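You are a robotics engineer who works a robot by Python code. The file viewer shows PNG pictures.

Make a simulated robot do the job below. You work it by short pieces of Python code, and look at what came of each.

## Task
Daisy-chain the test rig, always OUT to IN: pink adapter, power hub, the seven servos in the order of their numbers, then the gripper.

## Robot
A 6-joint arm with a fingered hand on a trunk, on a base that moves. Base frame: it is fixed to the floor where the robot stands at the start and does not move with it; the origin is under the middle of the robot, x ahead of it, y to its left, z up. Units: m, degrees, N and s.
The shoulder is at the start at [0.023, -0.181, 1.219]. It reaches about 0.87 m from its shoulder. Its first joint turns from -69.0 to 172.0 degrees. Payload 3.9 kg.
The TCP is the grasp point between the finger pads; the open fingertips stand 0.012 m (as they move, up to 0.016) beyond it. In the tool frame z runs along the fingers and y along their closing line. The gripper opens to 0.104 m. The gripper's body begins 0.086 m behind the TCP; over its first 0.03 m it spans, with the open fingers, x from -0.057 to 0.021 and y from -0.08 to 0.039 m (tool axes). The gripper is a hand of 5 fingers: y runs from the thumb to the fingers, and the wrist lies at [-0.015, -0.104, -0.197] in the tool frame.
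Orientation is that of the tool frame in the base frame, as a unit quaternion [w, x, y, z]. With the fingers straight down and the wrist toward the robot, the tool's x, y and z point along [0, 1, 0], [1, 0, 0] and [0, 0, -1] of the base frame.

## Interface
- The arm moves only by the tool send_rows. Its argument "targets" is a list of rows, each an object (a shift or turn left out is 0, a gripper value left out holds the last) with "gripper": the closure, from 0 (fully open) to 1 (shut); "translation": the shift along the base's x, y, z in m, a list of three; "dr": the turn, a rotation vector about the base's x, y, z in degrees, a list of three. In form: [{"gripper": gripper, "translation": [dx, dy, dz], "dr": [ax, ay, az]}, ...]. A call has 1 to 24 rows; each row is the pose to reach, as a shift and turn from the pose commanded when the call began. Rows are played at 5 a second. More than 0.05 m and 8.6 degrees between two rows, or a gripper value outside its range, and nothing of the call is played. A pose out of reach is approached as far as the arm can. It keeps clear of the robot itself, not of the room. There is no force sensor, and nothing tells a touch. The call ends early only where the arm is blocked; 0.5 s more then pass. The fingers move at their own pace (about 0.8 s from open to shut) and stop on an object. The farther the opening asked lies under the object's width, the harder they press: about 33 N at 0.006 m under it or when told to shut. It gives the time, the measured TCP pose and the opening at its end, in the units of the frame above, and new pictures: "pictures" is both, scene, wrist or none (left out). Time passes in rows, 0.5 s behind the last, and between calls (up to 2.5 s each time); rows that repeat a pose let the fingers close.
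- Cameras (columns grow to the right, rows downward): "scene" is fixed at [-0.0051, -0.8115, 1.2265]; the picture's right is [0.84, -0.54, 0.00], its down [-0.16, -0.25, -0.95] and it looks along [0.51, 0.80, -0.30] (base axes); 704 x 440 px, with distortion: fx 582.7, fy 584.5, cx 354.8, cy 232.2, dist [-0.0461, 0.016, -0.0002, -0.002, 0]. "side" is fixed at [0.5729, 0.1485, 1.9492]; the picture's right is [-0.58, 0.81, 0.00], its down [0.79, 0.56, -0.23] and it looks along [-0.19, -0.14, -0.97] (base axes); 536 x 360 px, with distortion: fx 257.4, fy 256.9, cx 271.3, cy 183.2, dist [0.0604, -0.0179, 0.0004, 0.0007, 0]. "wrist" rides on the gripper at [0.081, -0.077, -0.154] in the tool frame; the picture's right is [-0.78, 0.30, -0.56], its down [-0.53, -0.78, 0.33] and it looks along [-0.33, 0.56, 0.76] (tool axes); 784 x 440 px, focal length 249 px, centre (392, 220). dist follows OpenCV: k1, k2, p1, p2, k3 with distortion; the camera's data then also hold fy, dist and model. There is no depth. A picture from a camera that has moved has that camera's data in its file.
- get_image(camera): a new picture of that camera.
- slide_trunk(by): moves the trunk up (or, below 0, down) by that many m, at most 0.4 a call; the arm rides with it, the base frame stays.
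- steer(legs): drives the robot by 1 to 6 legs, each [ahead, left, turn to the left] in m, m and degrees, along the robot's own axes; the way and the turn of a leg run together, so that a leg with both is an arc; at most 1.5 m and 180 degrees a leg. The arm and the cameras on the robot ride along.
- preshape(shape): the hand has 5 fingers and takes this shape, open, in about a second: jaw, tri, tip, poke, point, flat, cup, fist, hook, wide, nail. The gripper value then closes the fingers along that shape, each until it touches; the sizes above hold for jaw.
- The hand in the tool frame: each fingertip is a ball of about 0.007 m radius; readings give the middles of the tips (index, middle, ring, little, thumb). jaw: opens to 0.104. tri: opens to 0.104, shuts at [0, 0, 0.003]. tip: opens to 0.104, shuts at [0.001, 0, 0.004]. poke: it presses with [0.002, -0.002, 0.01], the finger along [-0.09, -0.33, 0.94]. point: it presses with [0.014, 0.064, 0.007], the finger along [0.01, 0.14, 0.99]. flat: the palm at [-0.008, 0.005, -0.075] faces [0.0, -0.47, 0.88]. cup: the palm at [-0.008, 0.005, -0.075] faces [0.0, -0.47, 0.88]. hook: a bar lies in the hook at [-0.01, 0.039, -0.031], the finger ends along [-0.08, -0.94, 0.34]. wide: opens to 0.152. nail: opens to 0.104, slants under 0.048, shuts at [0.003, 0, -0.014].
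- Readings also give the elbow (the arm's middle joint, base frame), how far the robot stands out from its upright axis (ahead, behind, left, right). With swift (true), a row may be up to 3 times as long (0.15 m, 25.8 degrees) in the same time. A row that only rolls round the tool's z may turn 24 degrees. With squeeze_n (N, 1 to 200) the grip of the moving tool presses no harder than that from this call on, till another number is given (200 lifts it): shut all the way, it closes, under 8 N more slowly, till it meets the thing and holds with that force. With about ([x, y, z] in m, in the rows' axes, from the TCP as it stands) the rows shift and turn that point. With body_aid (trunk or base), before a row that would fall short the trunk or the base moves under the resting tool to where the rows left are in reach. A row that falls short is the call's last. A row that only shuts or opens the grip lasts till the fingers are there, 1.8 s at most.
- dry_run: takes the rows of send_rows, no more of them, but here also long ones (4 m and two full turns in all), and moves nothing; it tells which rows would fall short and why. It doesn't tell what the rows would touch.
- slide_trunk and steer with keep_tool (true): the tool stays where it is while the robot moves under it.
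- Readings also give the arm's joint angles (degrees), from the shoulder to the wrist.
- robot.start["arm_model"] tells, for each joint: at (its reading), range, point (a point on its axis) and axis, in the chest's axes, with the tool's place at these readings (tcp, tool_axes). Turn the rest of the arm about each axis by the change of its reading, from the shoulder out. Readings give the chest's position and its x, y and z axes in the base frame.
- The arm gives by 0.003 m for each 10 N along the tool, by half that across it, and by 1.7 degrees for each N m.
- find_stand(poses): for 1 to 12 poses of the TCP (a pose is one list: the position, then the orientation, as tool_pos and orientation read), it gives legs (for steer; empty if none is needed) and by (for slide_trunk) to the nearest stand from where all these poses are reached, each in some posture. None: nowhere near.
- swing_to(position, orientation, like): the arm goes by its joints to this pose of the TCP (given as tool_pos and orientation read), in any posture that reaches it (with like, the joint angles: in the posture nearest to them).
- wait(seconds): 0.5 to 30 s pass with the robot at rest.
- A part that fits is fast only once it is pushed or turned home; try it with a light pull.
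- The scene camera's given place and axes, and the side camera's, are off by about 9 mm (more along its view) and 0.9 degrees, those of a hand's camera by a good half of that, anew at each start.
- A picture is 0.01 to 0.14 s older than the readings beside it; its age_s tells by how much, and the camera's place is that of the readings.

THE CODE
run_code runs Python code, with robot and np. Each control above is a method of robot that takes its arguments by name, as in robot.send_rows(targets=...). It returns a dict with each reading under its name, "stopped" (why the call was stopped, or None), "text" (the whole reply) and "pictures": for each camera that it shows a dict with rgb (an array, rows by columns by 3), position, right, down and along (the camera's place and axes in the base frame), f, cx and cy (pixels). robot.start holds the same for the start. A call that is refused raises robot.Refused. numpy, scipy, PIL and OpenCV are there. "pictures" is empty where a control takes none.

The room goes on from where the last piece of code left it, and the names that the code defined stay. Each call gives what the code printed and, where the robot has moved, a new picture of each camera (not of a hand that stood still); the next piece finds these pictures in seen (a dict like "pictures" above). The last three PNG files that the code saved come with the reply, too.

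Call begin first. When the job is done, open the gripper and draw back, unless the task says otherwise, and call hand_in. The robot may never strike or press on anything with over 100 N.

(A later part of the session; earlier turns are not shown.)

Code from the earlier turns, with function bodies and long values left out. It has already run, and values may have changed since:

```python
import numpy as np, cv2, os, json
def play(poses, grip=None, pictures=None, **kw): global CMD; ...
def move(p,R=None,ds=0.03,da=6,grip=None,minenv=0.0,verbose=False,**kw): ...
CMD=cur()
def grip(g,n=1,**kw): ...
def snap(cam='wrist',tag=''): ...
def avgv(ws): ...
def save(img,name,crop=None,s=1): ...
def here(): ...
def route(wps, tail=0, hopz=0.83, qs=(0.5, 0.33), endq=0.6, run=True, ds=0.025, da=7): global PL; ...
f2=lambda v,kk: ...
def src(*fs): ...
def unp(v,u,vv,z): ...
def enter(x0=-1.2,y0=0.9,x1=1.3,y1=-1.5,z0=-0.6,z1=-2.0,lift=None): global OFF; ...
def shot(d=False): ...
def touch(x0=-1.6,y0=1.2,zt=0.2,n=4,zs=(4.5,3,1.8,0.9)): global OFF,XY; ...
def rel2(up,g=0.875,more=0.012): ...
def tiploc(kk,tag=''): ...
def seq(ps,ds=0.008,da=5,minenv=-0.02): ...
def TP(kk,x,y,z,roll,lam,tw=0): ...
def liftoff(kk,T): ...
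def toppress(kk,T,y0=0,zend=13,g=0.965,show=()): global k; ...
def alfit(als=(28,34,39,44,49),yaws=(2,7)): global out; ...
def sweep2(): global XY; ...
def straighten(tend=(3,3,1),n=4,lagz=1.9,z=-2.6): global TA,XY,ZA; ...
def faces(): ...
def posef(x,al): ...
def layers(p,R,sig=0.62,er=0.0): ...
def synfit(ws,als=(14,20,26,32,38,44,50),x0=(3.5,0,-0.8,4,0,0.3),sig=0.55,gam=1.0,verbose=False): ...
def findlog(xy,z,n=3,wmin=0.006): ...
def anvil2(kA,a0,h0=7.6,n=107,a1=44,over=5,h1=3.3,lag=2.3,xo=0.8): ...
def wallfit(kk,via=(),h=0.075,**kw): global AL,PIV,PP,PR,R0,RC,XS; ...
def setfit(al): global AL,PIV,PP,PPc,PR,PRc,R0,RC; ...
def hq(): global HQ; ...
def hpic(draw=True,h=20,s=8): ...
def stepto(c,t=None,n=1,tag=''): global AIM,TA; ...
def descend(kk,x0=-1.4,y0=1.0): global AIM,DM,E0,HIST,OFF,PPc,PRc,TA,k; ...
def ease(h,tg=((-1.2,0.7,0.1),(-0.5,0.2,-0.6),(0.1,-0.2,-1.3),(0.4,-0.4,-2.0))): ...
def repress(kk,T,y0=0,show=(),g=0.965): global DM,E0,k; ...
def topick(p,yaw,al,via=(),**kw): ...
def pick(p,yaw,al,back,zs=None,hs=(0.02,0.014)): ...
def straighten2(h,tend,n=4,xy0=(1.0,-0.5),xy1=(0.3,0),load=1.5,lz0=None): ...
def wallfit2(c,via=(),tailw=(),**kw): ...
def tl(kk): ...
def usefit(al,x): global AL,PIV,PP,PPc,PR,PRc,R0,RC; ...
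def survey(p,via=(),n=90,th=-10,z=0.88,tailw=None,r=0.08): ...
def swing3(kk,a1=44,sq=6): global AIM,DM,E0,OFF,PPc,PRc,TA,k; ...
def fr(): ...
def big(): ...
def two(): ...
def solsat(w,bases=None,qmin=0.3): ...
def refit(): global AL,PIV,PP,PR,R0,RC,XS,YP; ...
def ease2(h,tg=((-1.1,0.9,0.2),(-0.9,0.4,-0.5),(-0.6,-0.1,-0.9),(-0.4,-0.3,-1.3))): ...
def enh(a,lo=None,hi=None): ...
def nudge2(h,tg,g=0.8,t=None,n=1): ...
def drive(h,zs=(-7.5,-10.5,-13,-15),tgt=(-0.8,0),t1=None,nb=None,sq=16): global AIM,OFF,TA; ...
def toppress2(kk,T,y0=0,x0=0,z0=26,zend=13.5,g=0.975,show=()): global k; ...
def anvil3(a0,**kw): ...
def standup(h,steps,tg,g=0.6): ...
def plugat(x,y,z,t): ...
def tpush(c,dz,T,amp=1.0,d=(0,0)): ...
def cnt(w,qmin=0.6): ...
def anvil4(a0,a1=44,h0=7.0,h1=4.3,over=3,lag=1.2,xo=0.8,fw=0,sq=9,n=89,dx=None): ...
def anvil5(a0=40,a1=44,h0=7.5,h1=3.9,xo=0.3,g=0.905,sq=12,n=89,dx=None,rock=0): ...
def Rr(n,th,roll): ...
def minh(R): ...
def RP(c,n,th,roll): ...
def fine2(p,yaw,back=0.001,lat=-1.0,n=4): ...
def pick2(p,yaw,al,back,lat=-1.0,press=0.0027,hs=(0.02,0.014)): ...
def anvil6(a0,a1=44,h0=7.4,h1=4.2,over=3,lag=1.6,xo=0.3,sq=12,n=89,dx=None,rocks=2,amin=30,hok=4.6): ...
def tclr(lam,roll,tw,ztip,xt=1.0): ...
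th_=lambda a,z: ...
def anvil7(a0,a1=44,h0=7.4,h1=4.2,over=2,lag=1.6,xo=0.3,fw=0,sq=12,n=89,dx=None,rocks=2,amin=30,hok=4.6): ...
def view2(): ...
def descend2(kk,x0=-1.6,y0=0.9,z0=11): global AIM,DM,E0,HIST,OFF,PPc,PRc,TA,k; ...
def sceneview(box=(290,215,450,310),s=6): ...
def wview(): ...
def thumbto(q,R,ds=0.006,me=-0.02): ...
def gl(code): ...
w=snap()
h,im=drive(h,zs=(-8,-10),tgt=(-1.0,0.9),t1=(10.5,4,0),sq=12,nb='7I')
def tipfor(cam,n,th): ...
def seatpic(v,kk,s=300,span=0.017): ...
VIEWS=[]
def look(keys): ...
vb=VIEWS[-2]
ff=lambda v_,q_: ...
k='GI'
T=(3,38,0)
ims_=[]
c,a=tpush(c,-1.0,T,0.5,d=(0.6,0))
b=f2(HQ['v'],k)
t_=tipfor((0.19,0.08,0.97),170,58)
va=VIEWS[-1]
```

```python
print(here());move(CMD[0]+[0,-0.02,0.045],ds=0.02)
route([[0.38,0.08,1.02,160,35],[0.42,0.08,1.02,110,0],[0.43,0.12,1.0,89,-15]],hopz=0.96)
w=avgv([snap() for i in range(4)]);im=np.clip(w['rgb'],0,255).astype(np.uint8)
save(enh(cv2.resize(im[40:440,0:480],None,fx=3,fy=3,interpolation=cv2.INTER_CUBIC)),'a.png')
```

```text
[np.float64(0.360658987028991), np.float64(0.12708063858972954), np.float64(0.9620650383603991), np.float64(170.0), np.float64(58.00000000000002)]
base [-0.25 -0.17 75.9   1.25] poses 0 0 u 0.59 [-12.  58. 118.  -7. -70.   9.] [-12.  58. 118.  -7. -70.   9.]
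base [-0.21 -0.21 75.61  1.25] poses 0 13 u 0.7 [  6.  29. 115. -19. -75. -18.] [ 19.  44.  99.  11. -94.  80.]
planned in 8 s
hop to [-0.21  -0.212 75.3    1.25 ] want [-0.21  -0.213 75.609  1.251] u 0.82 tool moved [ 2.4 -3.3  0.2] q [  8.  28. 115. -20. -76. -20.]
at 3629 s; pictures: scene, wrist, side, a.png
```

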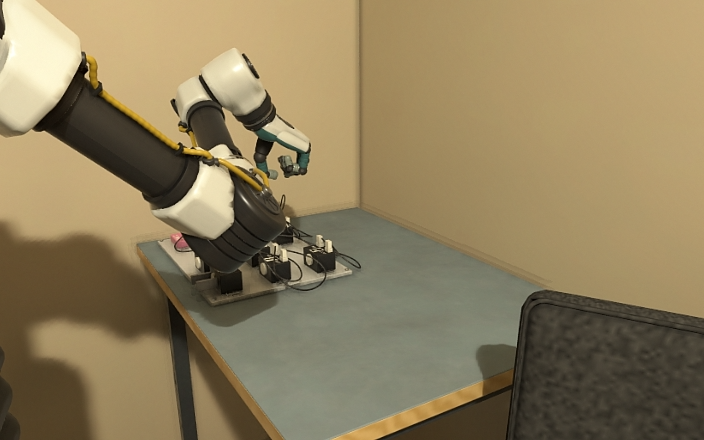

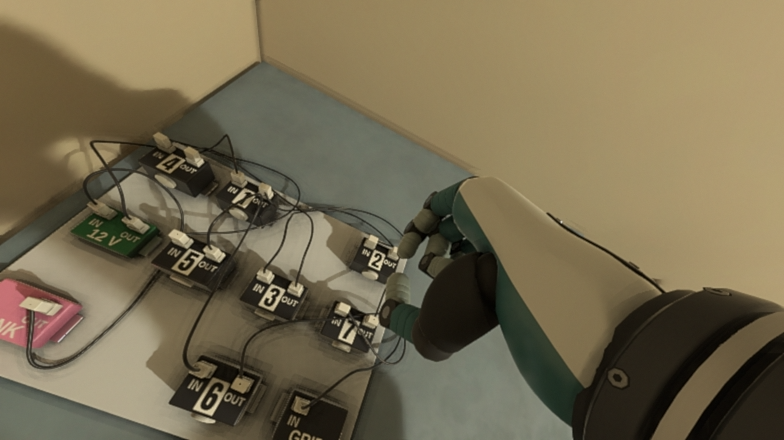

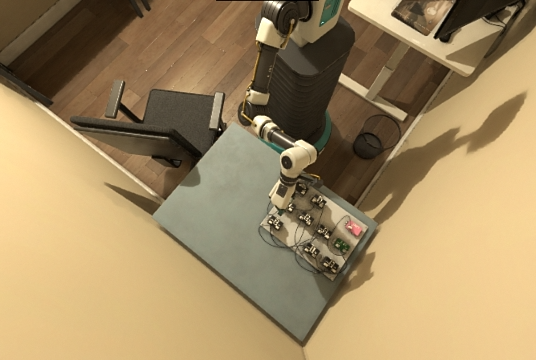

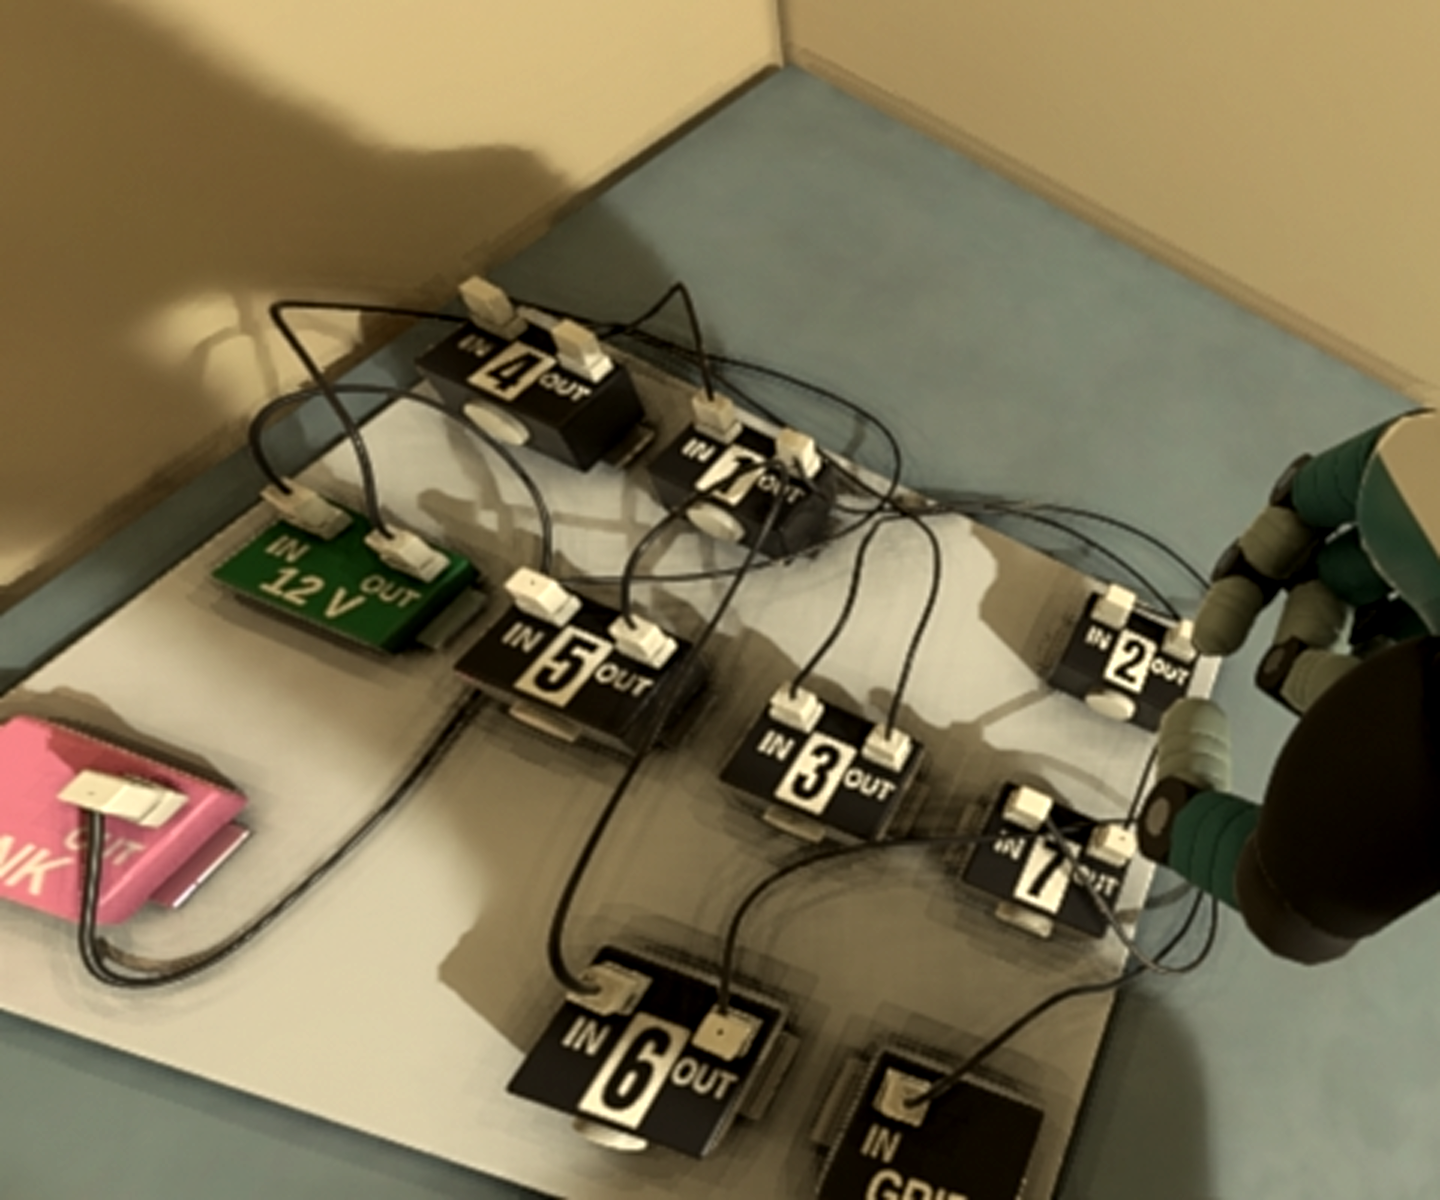

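```python
route([[0.38,0.03,1.04,89,-15],[0.28,-0.08,1.06,89,-10]],hopz=0.96)
grip(0.0,5)
r_=robot.wait(seconds=5);print(r_['stopped'],r_['grip_width'],r_['tool_pos'])
s1_=robot.get_image(camera='side')['pictures']['side']['rgb'];c1_=robot.get_image(camera='scene')['pictures']['scene']['rgb']
P0_=robot.start['pictures'];print(list(P0_))
save(np.vstack([cv2.resize(x,None,fx=1.6,fy=1.6,interpolation=cv2.INTER_CUBIC) for x in ([P0_['side']['rgb']] if 'side' in P0_ else [])+[s1_]]),'a.png')
save(np.vstack([P0_['scene']['rgb'],c1_]),'b.png')
save(enh(cv2.resize(c1_[180:320,150:380],None,fx=5,fy=5,interpolation=cv2.INTER_CUBIC)),'c.png')
```

```text
base [-0.21 -0.21 75.3   1.25] poses 0 1 u 1.0 [ 20.  44.  99.  11. -94.  79.] [ 13.  51. 107.  18. -95.  86.]
base [-0.31 -0.18 46.92  1.33] poses 1 9 u 1.1 [ 52.   7.  46. -12. -62.  51.] [  17.   22.  115.    0. -100.   51.]
planned in 4 s
hop to [-0.316 -0.186 47.9    1.331] want [-0.314 -0.177 46.917  1.33 ] u 0.94 tool moved [-2.3  5.  -1. ] q [ 52.   7.  45. -13. -62.  51.]
None 0.1032 [0.2815, -0.0824, 1.0469]
['scene', 'wrist', 'side']
at 3647 s; pictures: scene, wrist, side, a.png, b.png, c.png
```

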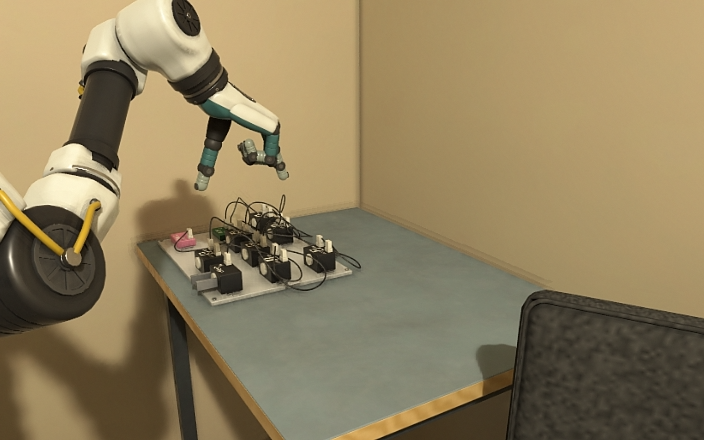

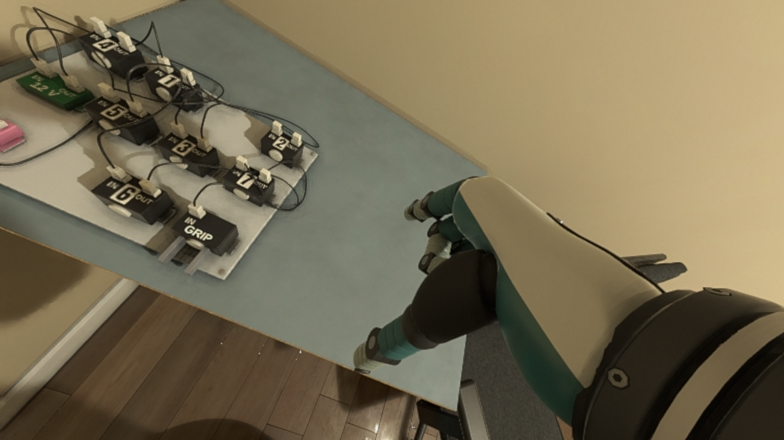

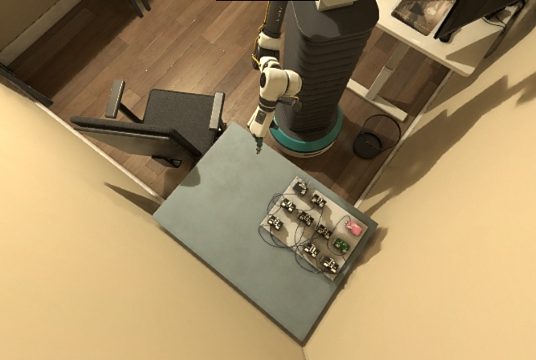

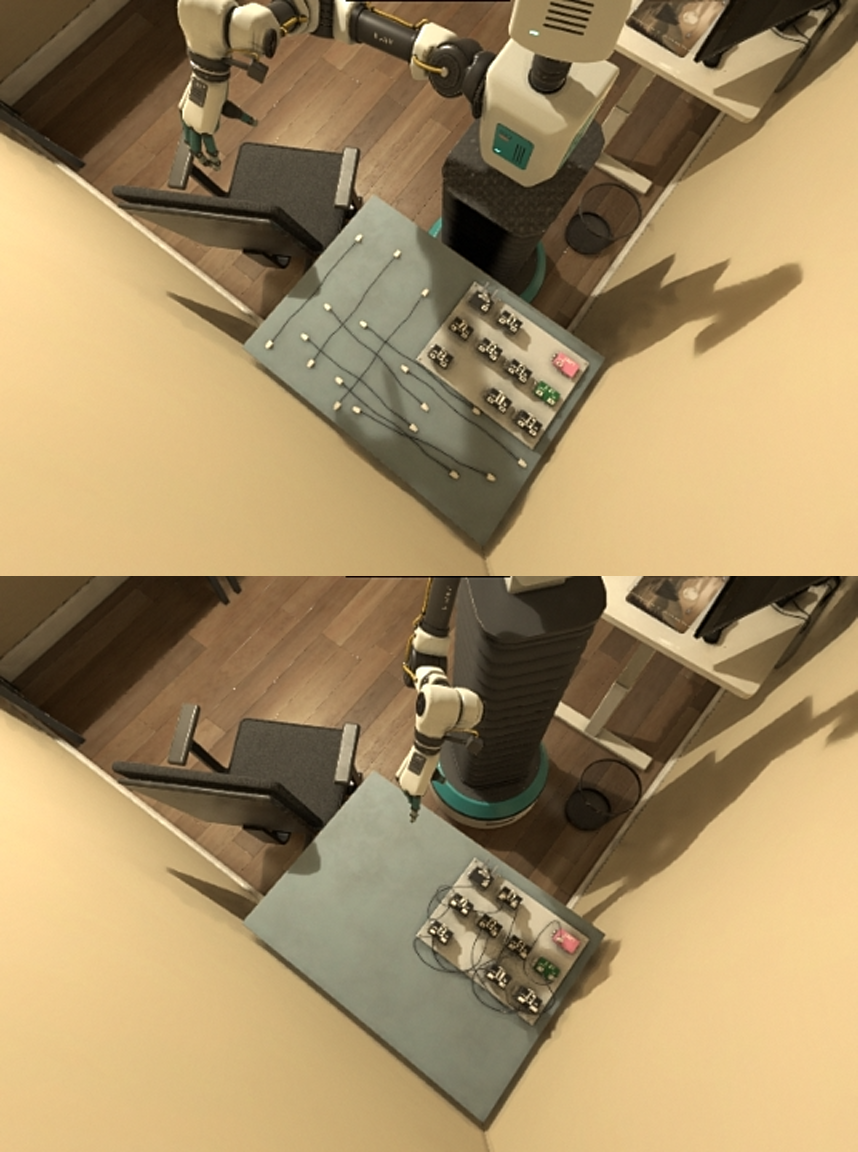

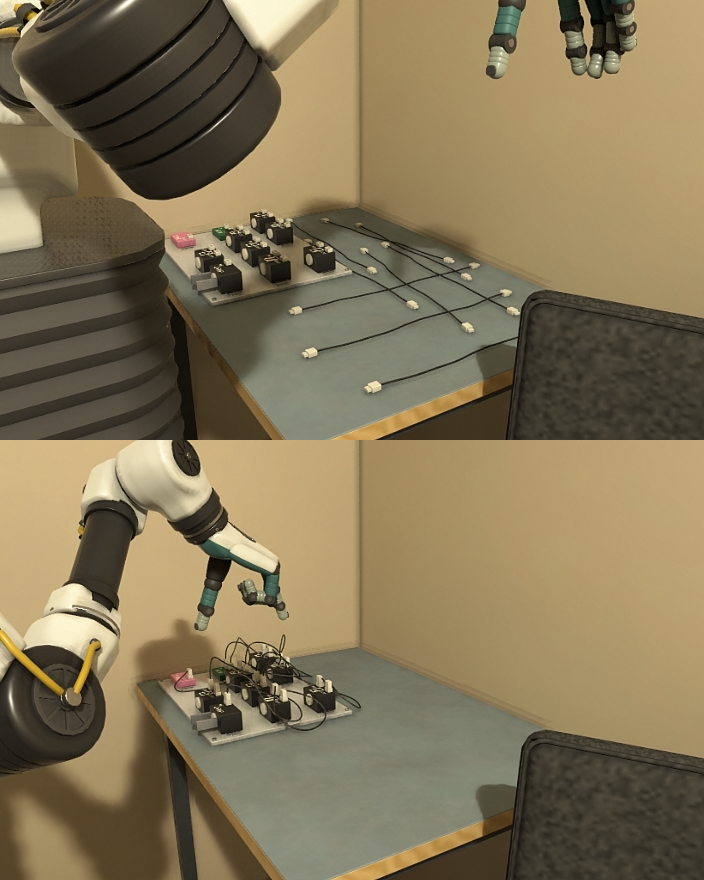

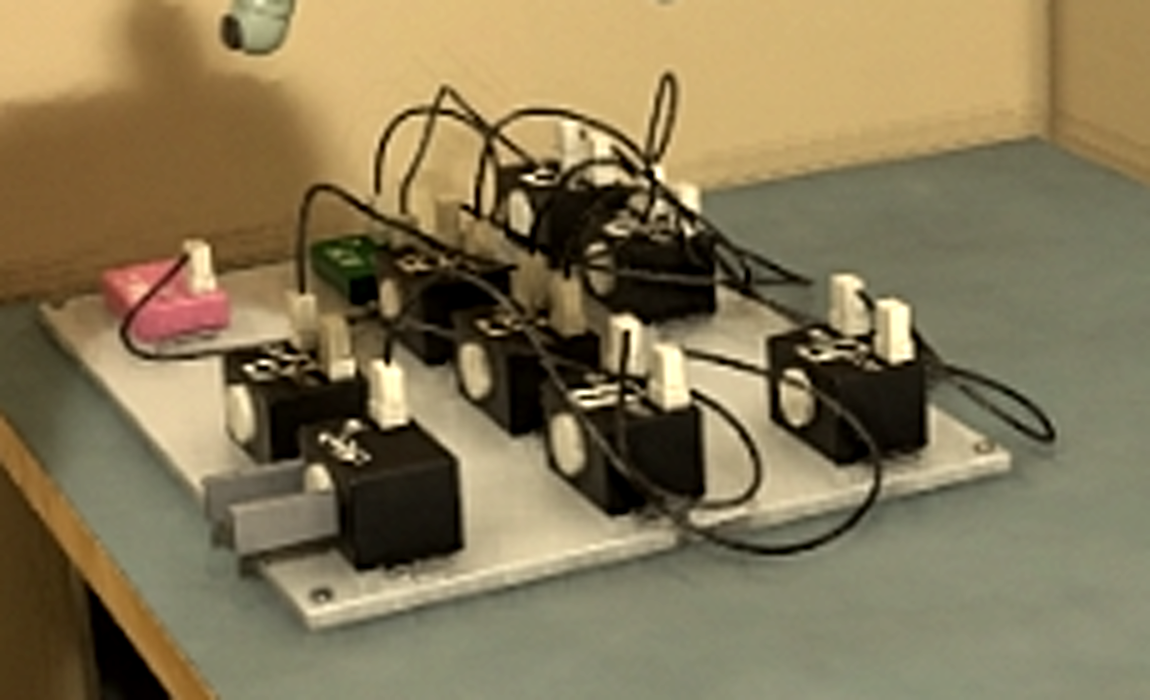

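Request:
hand_in()

```text
Handed in.
```

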